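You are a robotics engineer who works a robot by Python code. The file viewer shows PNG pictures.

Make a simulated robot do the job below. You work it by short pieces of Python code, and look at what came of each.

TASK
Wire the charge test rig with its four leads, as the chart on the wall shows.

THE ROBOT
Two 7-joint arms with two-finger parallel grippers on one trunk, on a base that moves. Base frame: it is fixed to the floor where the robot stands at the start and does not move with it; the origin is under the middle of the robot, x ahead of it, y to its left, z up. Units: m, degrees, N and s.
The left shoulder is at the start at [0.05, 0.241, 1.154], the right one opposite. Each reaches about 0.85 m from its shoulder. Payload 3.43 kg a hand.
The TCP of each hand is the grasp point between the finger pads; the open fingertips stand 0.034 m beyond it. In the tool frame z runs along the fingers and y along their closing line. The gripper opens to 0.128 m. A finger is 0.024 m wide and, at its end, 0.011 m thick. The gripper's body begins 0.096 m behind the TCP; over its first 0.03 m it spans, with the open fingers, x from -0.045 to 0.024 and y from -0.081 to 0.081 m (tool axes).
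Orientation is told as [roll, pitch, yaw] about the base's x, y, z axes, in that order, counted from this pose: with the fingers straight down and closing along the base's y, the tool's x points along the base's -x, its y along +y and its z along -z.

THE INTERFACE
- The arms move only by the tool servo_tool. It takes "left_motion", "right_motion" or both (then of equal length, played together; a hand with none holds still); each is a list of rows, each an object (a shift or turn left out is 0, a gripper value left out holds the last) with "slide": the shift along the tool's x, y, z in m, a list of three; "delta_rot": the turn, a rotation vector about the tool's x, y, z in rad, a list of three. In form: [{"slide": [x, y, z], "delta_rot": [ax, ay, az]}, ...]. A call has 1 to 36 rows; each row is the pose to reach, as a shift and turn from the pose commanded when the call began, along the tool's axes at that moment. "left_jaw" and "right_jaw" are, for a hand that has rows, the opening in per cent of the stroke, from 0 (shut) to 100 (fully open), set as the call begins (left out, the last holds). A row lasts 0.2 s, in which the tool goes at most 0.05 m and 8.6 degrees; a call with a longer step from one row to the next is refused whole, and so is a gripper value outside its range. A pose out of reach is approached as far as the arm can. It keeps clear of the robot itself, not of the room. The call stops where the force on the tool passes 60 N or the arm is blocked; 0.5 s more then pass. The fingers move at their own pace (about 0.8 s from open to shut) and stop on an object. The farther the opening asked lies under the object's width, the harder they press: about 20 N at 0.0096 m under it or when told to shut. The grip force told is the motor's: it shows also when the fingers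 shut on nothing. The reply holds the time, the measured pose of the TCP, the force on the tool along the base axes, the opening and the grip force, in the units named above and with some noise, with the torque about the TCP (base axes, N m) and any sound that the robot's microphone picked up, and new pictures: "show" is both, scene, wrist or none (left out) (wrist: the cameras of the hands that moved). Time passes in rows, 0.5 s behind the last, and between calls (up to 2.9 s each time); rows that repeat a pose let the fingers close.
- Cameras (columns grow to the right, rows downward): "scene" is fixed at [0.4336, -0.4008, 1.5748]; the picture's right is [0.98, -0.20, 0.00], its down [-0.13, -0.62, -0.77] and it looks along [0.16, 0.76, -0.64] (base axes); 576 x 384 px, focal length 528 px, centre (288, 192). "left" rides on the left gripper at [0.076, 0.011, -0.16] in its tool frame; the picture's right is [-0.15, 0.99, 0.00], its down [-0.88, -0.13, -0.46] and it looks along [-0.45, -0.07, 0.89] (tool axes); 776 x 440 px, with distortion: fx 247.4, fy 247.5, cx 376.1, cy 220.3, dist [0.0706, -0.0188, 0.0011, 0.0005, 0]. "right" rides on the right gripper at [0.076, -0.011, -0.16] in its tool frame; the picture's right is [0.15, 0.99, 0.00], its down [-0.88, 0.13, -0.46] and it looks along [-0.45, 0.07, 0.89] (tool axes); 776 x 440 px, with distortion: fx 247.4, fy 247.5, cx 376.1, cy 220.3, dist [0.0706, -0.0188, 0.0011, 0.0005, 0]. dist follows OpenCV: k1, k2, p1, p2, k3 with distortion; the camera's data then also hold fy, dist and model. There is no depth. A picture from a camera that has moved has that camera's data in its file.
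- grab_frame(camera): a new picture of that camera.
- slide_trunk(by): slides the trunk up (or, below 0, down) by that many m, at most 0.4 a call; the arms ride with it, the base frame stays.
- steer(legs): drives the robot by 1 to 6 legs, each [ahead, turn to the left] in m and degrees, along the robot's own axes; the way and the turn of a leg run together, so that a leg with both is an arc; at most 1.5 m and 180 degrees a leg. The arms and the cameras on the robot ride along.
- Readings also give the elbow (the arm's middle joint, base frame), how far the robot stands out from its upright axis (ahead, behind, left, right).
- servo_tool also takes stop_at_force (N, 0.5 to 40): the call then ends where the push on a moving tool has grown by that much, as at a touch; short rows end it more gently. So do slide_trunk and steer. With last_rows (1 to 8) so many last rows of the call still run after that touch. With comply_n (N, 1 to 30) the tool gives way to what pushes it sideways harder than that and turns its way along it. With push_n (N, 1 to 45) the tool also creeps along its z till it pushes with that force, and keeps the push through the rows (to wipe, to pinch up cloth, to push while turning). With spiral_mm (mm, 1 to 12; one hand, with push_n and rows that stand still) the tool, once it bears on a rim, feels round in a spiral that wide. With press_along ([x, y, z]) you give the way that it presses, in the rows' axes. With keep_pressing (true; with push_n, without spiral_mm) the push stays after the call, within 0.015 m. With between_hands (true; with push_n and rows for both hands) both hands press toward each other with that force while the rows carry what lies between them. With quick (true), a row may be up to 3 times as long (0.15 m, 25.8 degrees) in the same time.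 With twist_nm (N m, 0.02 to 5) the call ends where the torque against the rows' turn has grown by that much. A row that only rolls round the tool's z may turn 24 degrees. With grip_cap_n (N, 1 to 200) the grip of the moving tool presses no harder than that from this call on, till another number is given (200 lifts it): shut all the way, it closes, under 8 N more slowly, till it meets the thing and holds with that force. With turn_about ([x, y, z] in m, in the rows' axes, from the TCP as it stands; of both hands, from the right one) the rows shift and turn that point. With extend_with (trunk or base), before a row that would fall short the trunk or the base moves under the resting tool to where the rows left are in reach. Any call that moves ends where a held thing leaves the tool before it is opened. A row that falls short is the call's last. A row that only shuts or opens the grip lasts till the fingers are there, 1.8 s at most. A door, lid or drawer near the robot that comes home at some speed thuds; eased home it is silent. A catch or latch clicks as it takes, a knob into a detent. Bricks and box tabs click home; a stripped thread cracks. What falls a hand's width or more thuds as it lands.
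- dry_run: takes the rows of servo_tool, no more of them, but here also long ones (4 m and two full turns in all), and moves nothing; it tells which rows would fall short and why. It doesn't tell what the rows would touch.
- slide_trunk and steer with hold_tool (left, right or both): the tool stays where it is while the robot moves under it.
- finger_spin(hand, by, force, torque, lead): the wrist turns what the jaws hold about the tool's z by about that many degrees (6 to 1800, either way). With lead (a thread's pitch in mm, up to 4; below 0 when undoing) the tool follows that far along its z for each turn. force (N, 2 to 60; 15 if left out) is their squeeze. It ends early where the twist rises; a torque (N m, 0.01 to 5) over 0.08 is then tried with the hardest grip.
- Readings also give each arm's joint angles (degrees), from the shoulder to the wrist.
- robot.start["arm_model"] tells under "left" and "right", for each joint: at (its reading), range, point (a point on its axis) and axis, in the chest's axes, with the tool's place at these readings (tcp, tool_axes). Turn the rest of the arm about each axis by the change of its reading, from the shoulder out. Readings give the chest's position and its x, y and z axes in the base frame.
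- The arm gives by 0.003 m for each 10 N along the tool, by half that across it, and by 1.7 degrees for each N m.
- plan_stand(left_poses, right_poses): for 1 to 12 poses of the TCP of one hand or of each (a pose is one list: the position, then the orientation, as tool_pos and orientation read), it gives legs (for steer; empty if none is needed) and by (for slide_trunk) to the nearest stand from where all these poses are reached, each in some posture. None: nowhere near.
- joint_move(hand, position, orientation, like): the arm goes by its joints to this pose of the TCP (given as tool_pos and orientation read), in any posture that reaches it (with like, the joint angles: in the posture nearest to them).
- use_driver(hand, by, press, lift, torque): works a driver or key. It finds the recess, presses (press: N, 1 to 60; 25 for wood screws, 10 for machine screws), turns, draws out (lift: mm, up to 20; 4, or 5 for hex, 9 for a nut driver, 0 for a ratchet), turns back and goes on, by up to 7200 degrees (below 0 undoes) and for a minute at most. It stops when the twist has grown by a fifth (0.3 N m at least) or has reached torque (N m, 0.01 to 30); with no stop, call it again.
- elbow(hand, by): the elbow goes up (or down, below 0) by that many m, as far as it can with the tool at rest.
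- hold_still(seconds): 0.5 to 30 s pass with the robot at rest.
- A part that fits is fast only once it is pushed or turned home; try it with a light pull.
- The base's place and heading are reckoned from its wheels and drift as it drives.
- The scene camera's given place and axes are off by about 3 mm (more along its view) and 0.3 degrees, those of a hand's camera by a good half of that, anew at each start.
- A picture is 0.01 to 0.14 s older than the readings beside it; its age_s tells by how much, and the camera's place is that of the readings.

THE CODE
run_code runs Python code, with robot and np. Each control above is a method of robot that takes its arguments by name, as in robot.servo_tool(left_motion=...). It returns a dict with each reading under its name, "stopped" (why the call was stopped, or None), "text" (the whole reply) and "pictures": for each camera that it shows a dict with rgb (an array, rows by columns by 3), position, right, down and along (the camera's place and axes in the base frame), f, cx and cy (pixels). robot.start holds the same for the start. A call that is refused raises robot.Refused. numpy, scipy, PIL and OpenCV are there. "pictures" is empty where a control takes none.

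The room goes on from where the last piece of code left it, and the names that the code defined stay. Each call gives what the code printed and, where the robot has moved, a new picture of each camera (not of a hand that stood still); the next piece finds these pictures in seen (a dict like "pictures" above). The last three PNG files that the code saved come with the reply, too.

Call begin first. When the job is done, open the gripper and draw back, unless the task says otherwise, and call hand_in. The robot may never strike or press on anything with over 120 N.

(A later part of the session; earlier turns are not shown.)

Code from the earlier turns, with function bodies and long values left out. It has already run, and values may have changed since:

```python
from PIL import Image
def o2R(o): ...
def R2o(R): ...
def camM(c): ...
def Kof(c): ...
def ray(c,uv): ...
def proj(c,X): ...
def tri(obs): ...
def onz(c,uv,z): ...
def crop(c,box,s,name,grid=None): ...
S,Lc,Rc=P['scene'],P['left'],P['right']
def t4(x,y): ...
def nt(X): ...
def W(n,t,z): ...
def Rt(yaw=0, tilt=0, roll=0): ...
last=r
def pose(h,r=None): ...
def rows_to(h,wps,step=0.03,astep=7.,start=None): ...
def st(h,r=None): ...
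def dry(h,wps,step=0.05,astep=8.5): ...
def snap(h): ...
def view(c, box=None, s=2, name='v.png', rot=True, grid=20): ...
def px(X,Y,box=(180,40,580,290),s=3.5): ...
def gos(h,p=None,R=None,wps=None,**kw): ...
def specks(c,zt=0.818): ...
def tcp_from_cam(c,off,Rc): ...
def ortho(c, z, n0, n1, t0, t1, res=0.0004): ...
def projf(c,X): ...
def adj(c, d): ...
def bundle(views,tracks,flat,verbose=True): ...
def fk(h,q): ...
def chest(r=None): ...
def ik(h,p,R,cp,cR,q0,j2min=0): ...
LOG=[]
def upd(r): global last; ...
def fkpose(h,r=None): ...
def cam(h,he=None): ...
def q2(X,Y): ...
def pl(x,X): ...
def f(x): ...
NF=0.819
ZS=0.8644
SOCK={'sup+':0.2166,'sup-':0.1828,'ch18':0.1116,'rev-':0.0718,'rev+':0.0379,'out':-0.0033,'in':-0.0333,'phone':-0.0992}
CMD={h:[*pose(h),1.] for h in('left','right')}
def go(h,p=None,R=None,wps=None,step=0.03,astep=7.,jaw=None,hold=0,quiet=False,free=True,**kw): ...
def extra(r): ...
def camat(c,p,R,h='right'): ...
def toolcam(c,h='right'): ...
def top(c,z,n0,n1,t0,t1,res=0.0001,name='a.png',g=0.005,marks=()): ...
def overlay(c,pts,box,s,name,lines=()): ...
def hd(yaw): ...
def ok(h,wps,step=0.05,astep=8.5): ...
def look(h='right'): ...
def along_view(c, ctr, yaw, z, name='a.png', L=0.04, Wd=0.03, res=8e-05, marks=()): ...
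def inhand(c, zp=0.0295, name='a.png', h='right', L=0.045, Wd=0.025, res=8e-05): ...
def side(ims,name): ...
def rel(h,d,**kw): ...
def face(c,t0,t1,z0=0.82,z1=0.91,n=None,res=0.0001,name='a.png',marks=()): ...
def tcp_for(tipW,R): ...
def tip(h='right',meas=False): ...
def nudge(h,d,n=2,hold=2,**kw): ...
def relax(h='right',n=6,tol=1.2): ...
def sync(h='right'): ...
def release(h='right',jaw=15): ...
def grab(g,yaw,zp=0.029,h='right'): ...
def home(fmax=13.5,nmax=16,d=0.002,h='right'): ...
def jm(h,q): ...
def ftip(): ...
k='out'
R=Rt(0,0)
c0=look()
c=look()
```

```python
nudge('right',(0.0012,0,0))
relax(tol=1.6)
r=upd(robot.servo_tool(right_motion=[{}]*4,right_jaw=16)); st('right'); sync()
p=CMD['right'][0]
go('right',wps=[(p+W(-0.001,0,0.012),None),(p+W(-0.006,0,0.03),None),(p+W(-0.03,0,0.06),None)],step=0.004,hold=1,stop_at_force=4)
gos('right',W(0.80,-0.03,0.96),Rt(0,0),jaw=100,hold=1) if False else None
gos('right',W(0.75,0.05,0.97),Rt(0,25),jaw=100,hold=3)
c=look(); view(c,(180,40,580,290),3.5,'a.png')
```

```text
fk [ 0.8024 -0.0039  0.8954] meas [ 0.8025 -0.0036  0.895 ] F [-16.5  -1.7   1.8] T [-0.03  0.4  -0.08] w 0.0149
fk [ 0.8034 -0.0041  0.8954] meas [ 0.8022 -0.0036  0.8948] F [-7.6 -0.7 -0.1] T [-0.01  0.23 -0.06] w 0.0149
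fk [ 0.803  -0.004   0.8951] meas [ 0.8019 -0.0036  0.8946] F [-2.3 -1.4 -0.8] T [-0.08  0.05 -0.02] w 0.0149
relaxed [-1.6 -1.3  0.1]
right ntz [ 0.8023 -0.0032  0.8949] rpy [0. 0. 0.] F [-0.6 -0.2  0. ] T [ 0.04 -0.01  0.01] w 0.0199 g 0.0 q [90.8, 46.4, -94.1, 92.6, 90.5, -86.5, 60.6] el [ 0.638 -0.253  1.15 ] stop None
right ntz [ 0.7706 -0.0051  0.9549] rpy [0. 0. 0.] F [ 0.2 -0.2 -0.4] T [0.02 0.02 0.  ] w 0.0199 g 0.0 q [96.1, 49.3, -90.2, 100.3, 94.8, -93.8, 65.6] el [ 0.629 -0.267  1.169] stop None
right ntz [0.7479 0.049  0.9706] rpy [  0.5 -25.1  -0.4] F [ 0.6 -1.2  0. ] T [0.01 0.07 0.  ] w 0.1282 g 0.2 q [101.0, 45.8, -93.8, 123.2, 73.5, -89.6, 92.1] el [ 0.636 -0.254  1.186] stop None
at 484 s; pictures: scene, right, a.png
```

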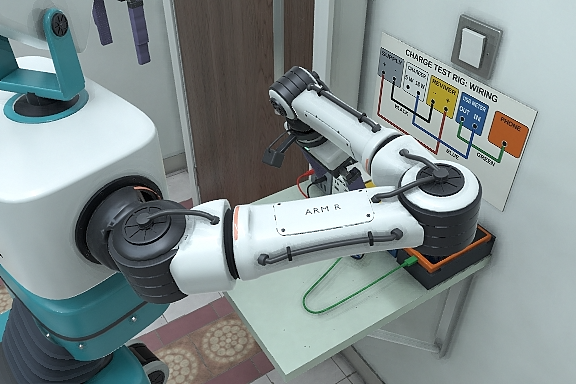

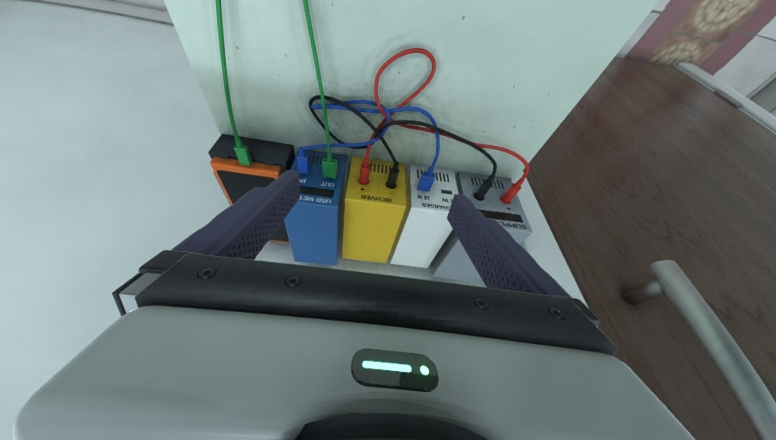

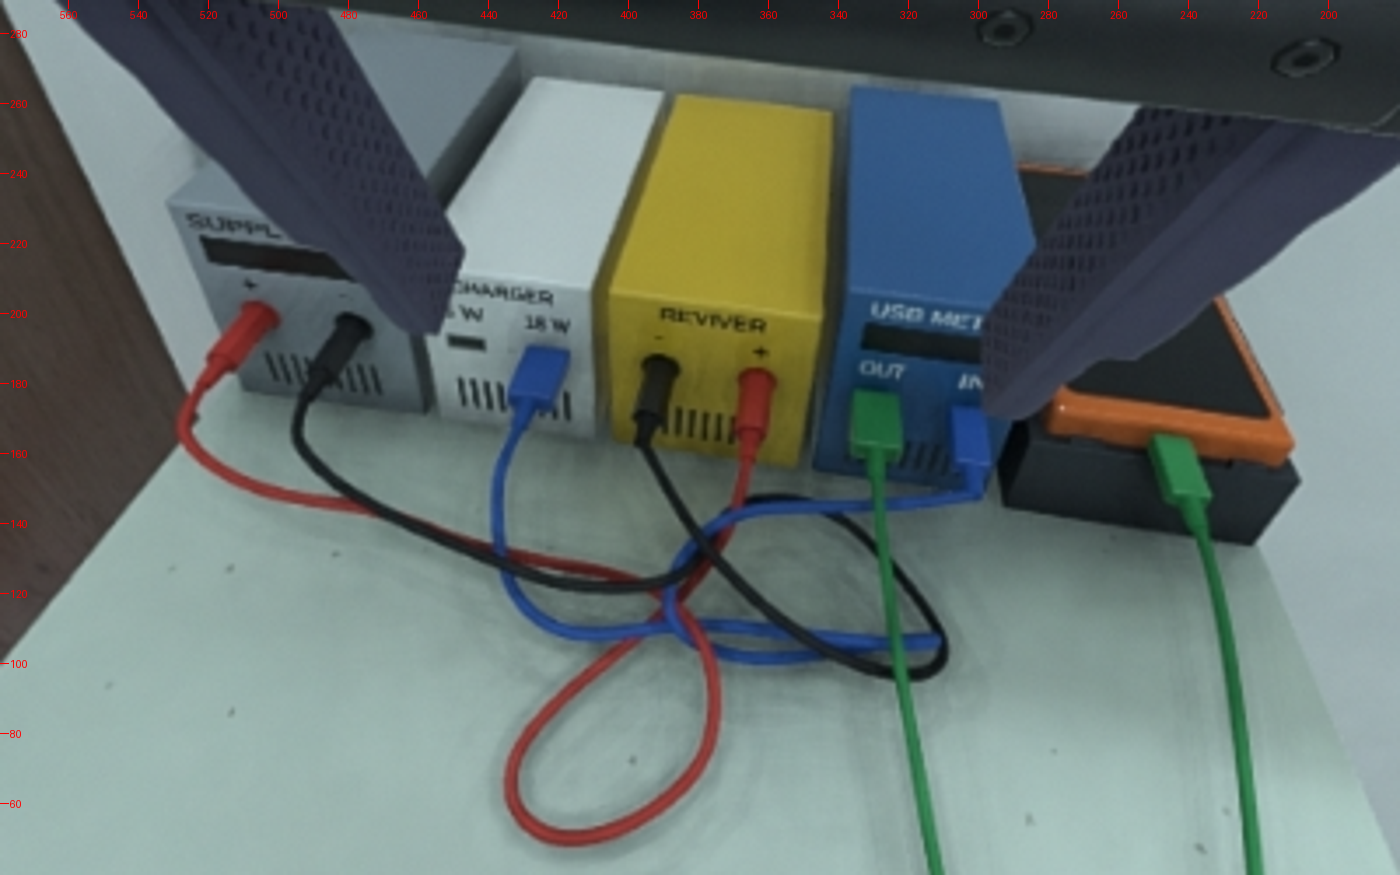

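```python
gos('right',wps=[(W(0.80,0.02,0.98),Rt(0,20)),(W(0.885,-0.02,0.962),Rt(0,18))],jaw=10,hold=3,step=0.015)
ca=look()
gos('right',W(0.885,0.13,0.962),Rt(0,20),hold=3,step=0.015)
cb=look()
i1=top(ca,ZS+.002,0.775,0.835,-0.125,0.06,res=.00013,name='a.png',g=.01)
i2=top(cb,ZS+.002,0.775,0.835,0.05,0.235,res=.00013,name='b.png',g=.01)
```

```text
right ntz [ 0.8866 -0.021   0.9638] rpy [ -0.  -18.3  -0.1] F [ 0.2 -0.9 -0.2] T [-0.03  0.    0.01] w 0.0129 g 0.0 q [97.6, 47.8, -93.2, 90.4, 79.8, -82.6, 57.7] el [ 0.632 -0.261  1.176] stop None
right ntz [0.8849 0.132  0.9623] rpy [ -0.1 -19.7   0.3] F [-0.5  0.9  0. ] T [-0.01 -0.03  0.05] w 0.0129 g 0.2 q [96.6, 23.6, -93.7, 76.9, 77.8, -83.0, 68.3] el [ 0.671 -0.136  1.178] stop None
at 490 s; pictures: scene, right, a.png, b.png
```

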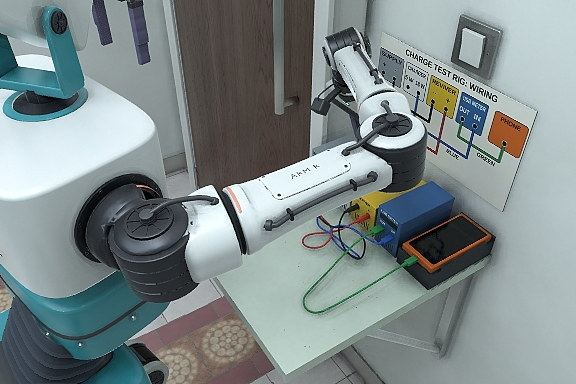

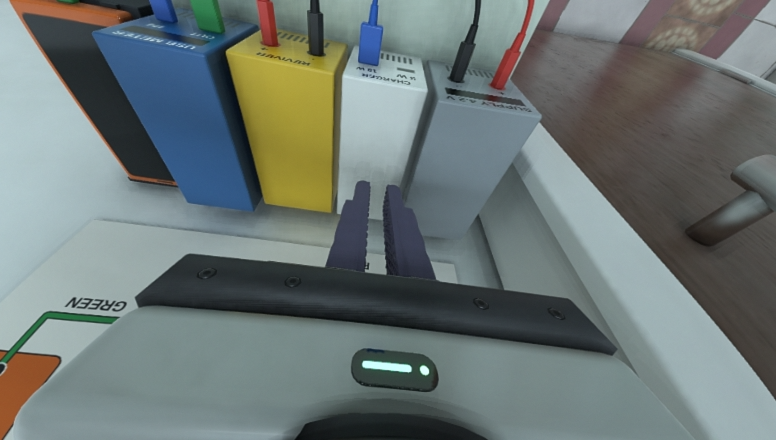

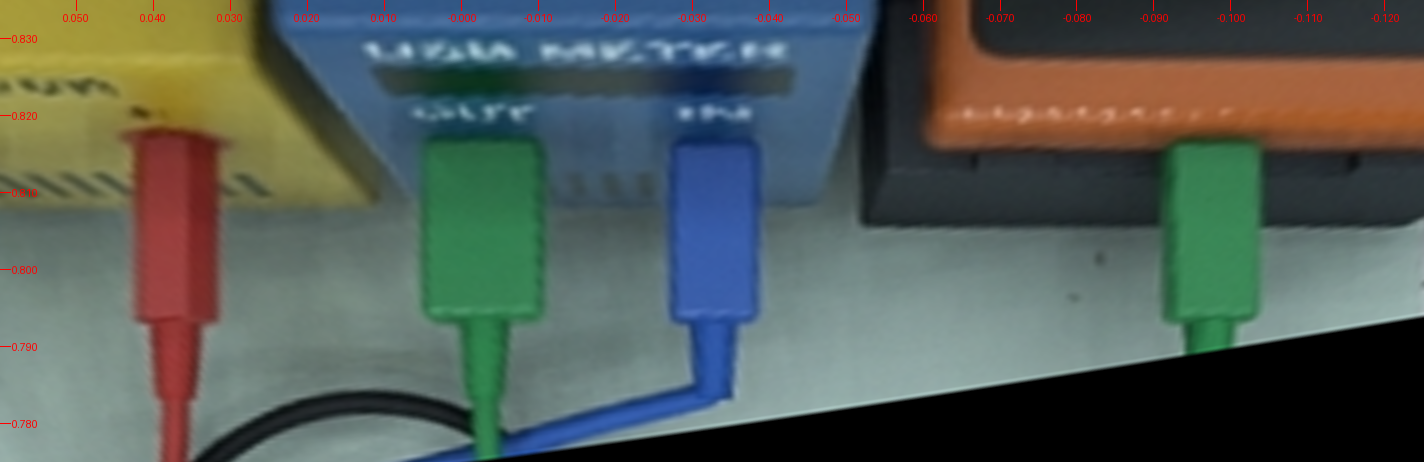

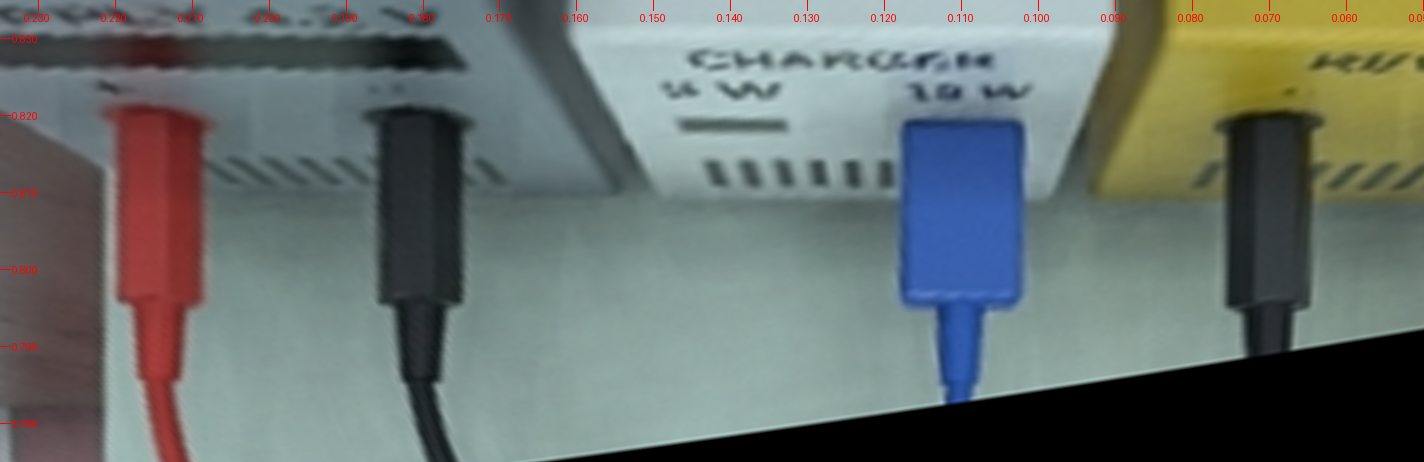

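```python
gos('right',wps=[(W(0.80,0.10,1.02),Rt(0,25)),(W(0.78,0.06,1.15),Rt(0,72))],jaw=100,hold=3)
c=look(); view(c,(180,0,600,280),3.3,'a.png',grid=None)
```

```text
right ntz [0.7793 0.0619 1.1508] rpy [  0.8 -71.9  -0.7] F [-0.3  0.  -0.9] T [-0.   -0.01  0.02] w 0.1279 g 0.1 q [116.5, 40.0, -97.7, 136.2, 41.9, -104.2, 103.4] el [ 0.627 -0.229  1.258] stop None
at 493 s; pictures: scene, right, a.png
```

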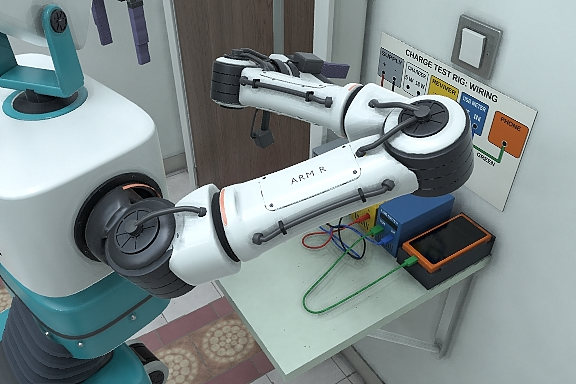

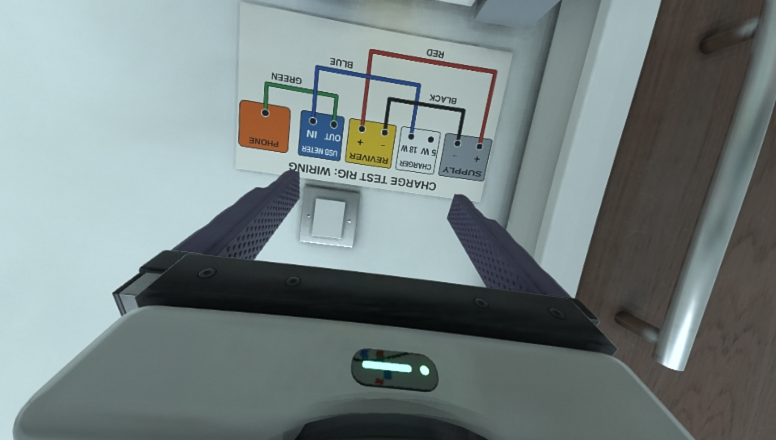

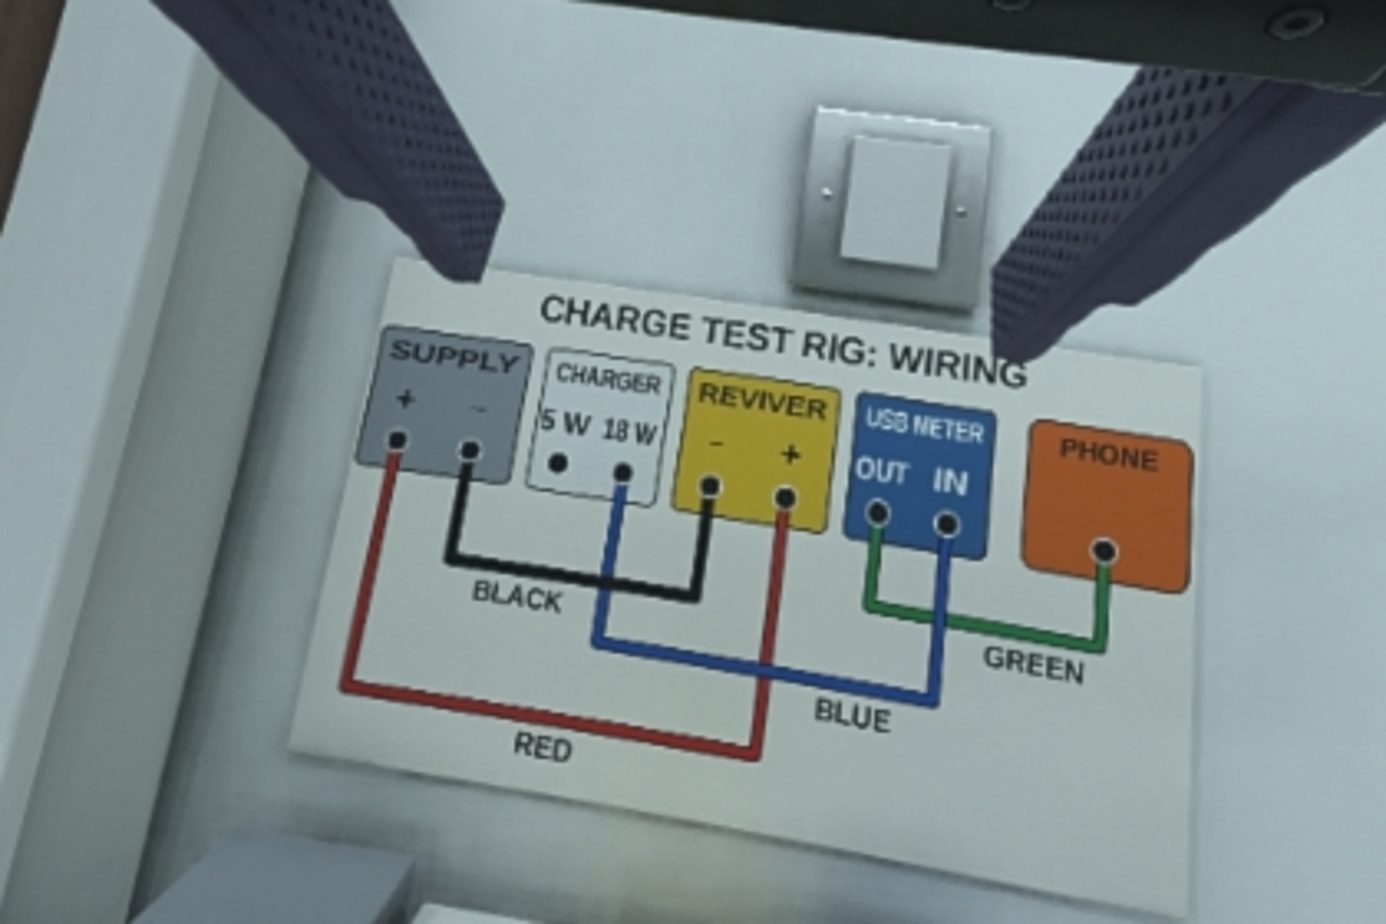

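```python
gos('right',W(0.60,0.20,1.17),Rt(0,5),hold=2)
r=upd(robot.hold_still(seconds=4)); extra(r)
c=look(); sc=snap('scene')
a=Image.fromarray(S['rgb']).crop((270,110,520,340)).resize((750,690),Image.LANCZOS); b=Image.fromarray(sc['rgb']).crop((270,110,520,340)).resize((750,690),Image.LANCZOS)
side([a,b],'a.png')
print([l for x in LOG for l in x['text'].split('\n') if l.startswith('heard')])
```

```text
right ntz [0.6019 0.1991 1.1695] rpy [-0.1 -5.2  0. ] F [-0.1  0.7  0.6] T [ 0.03 -0.03 -0.01] w 0.1279 g 0.0 q [126.3, 12.0, -83.2, 91.3, 121.5, -102.7, 98.8] el [ 0.615 -0.089  1.333] stop None
['heard: snap', 'heard: snap', 'heard: snap', 'heard: snap', 'heard: snap', 'heard: snap', 'heard: snap', 'heard: snap']
at 499 s; pictures: scene, right, a.png
```

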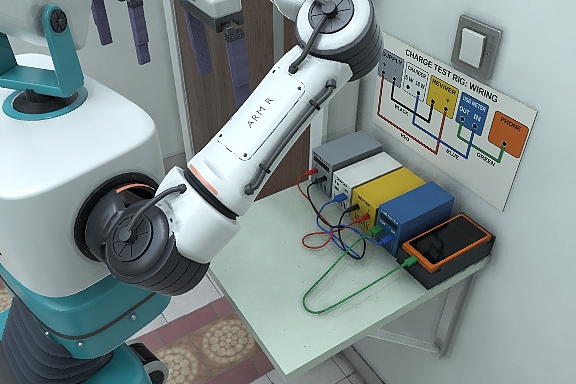

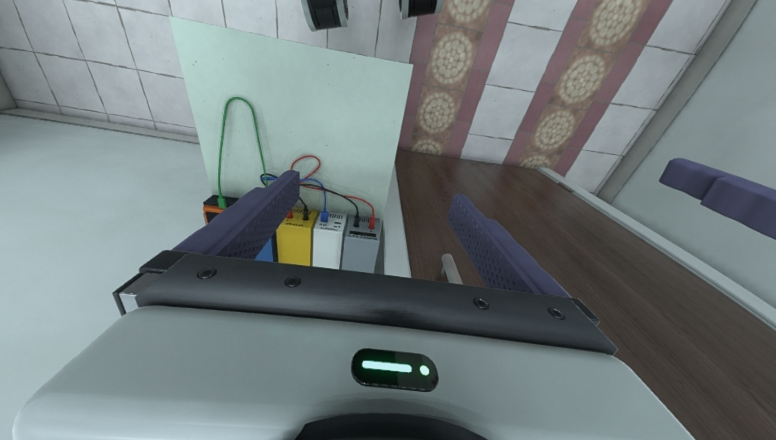

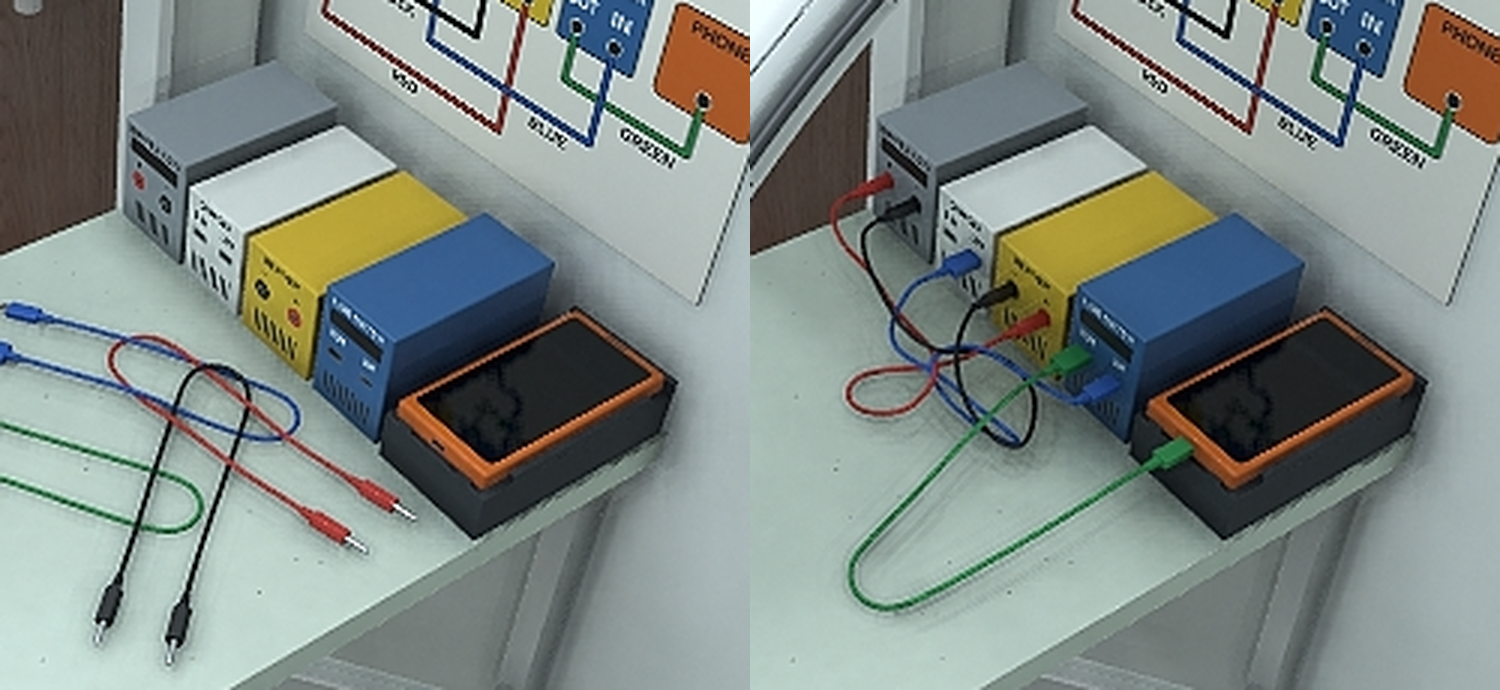

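Request:
hand_in()

```text
Handed in.
```

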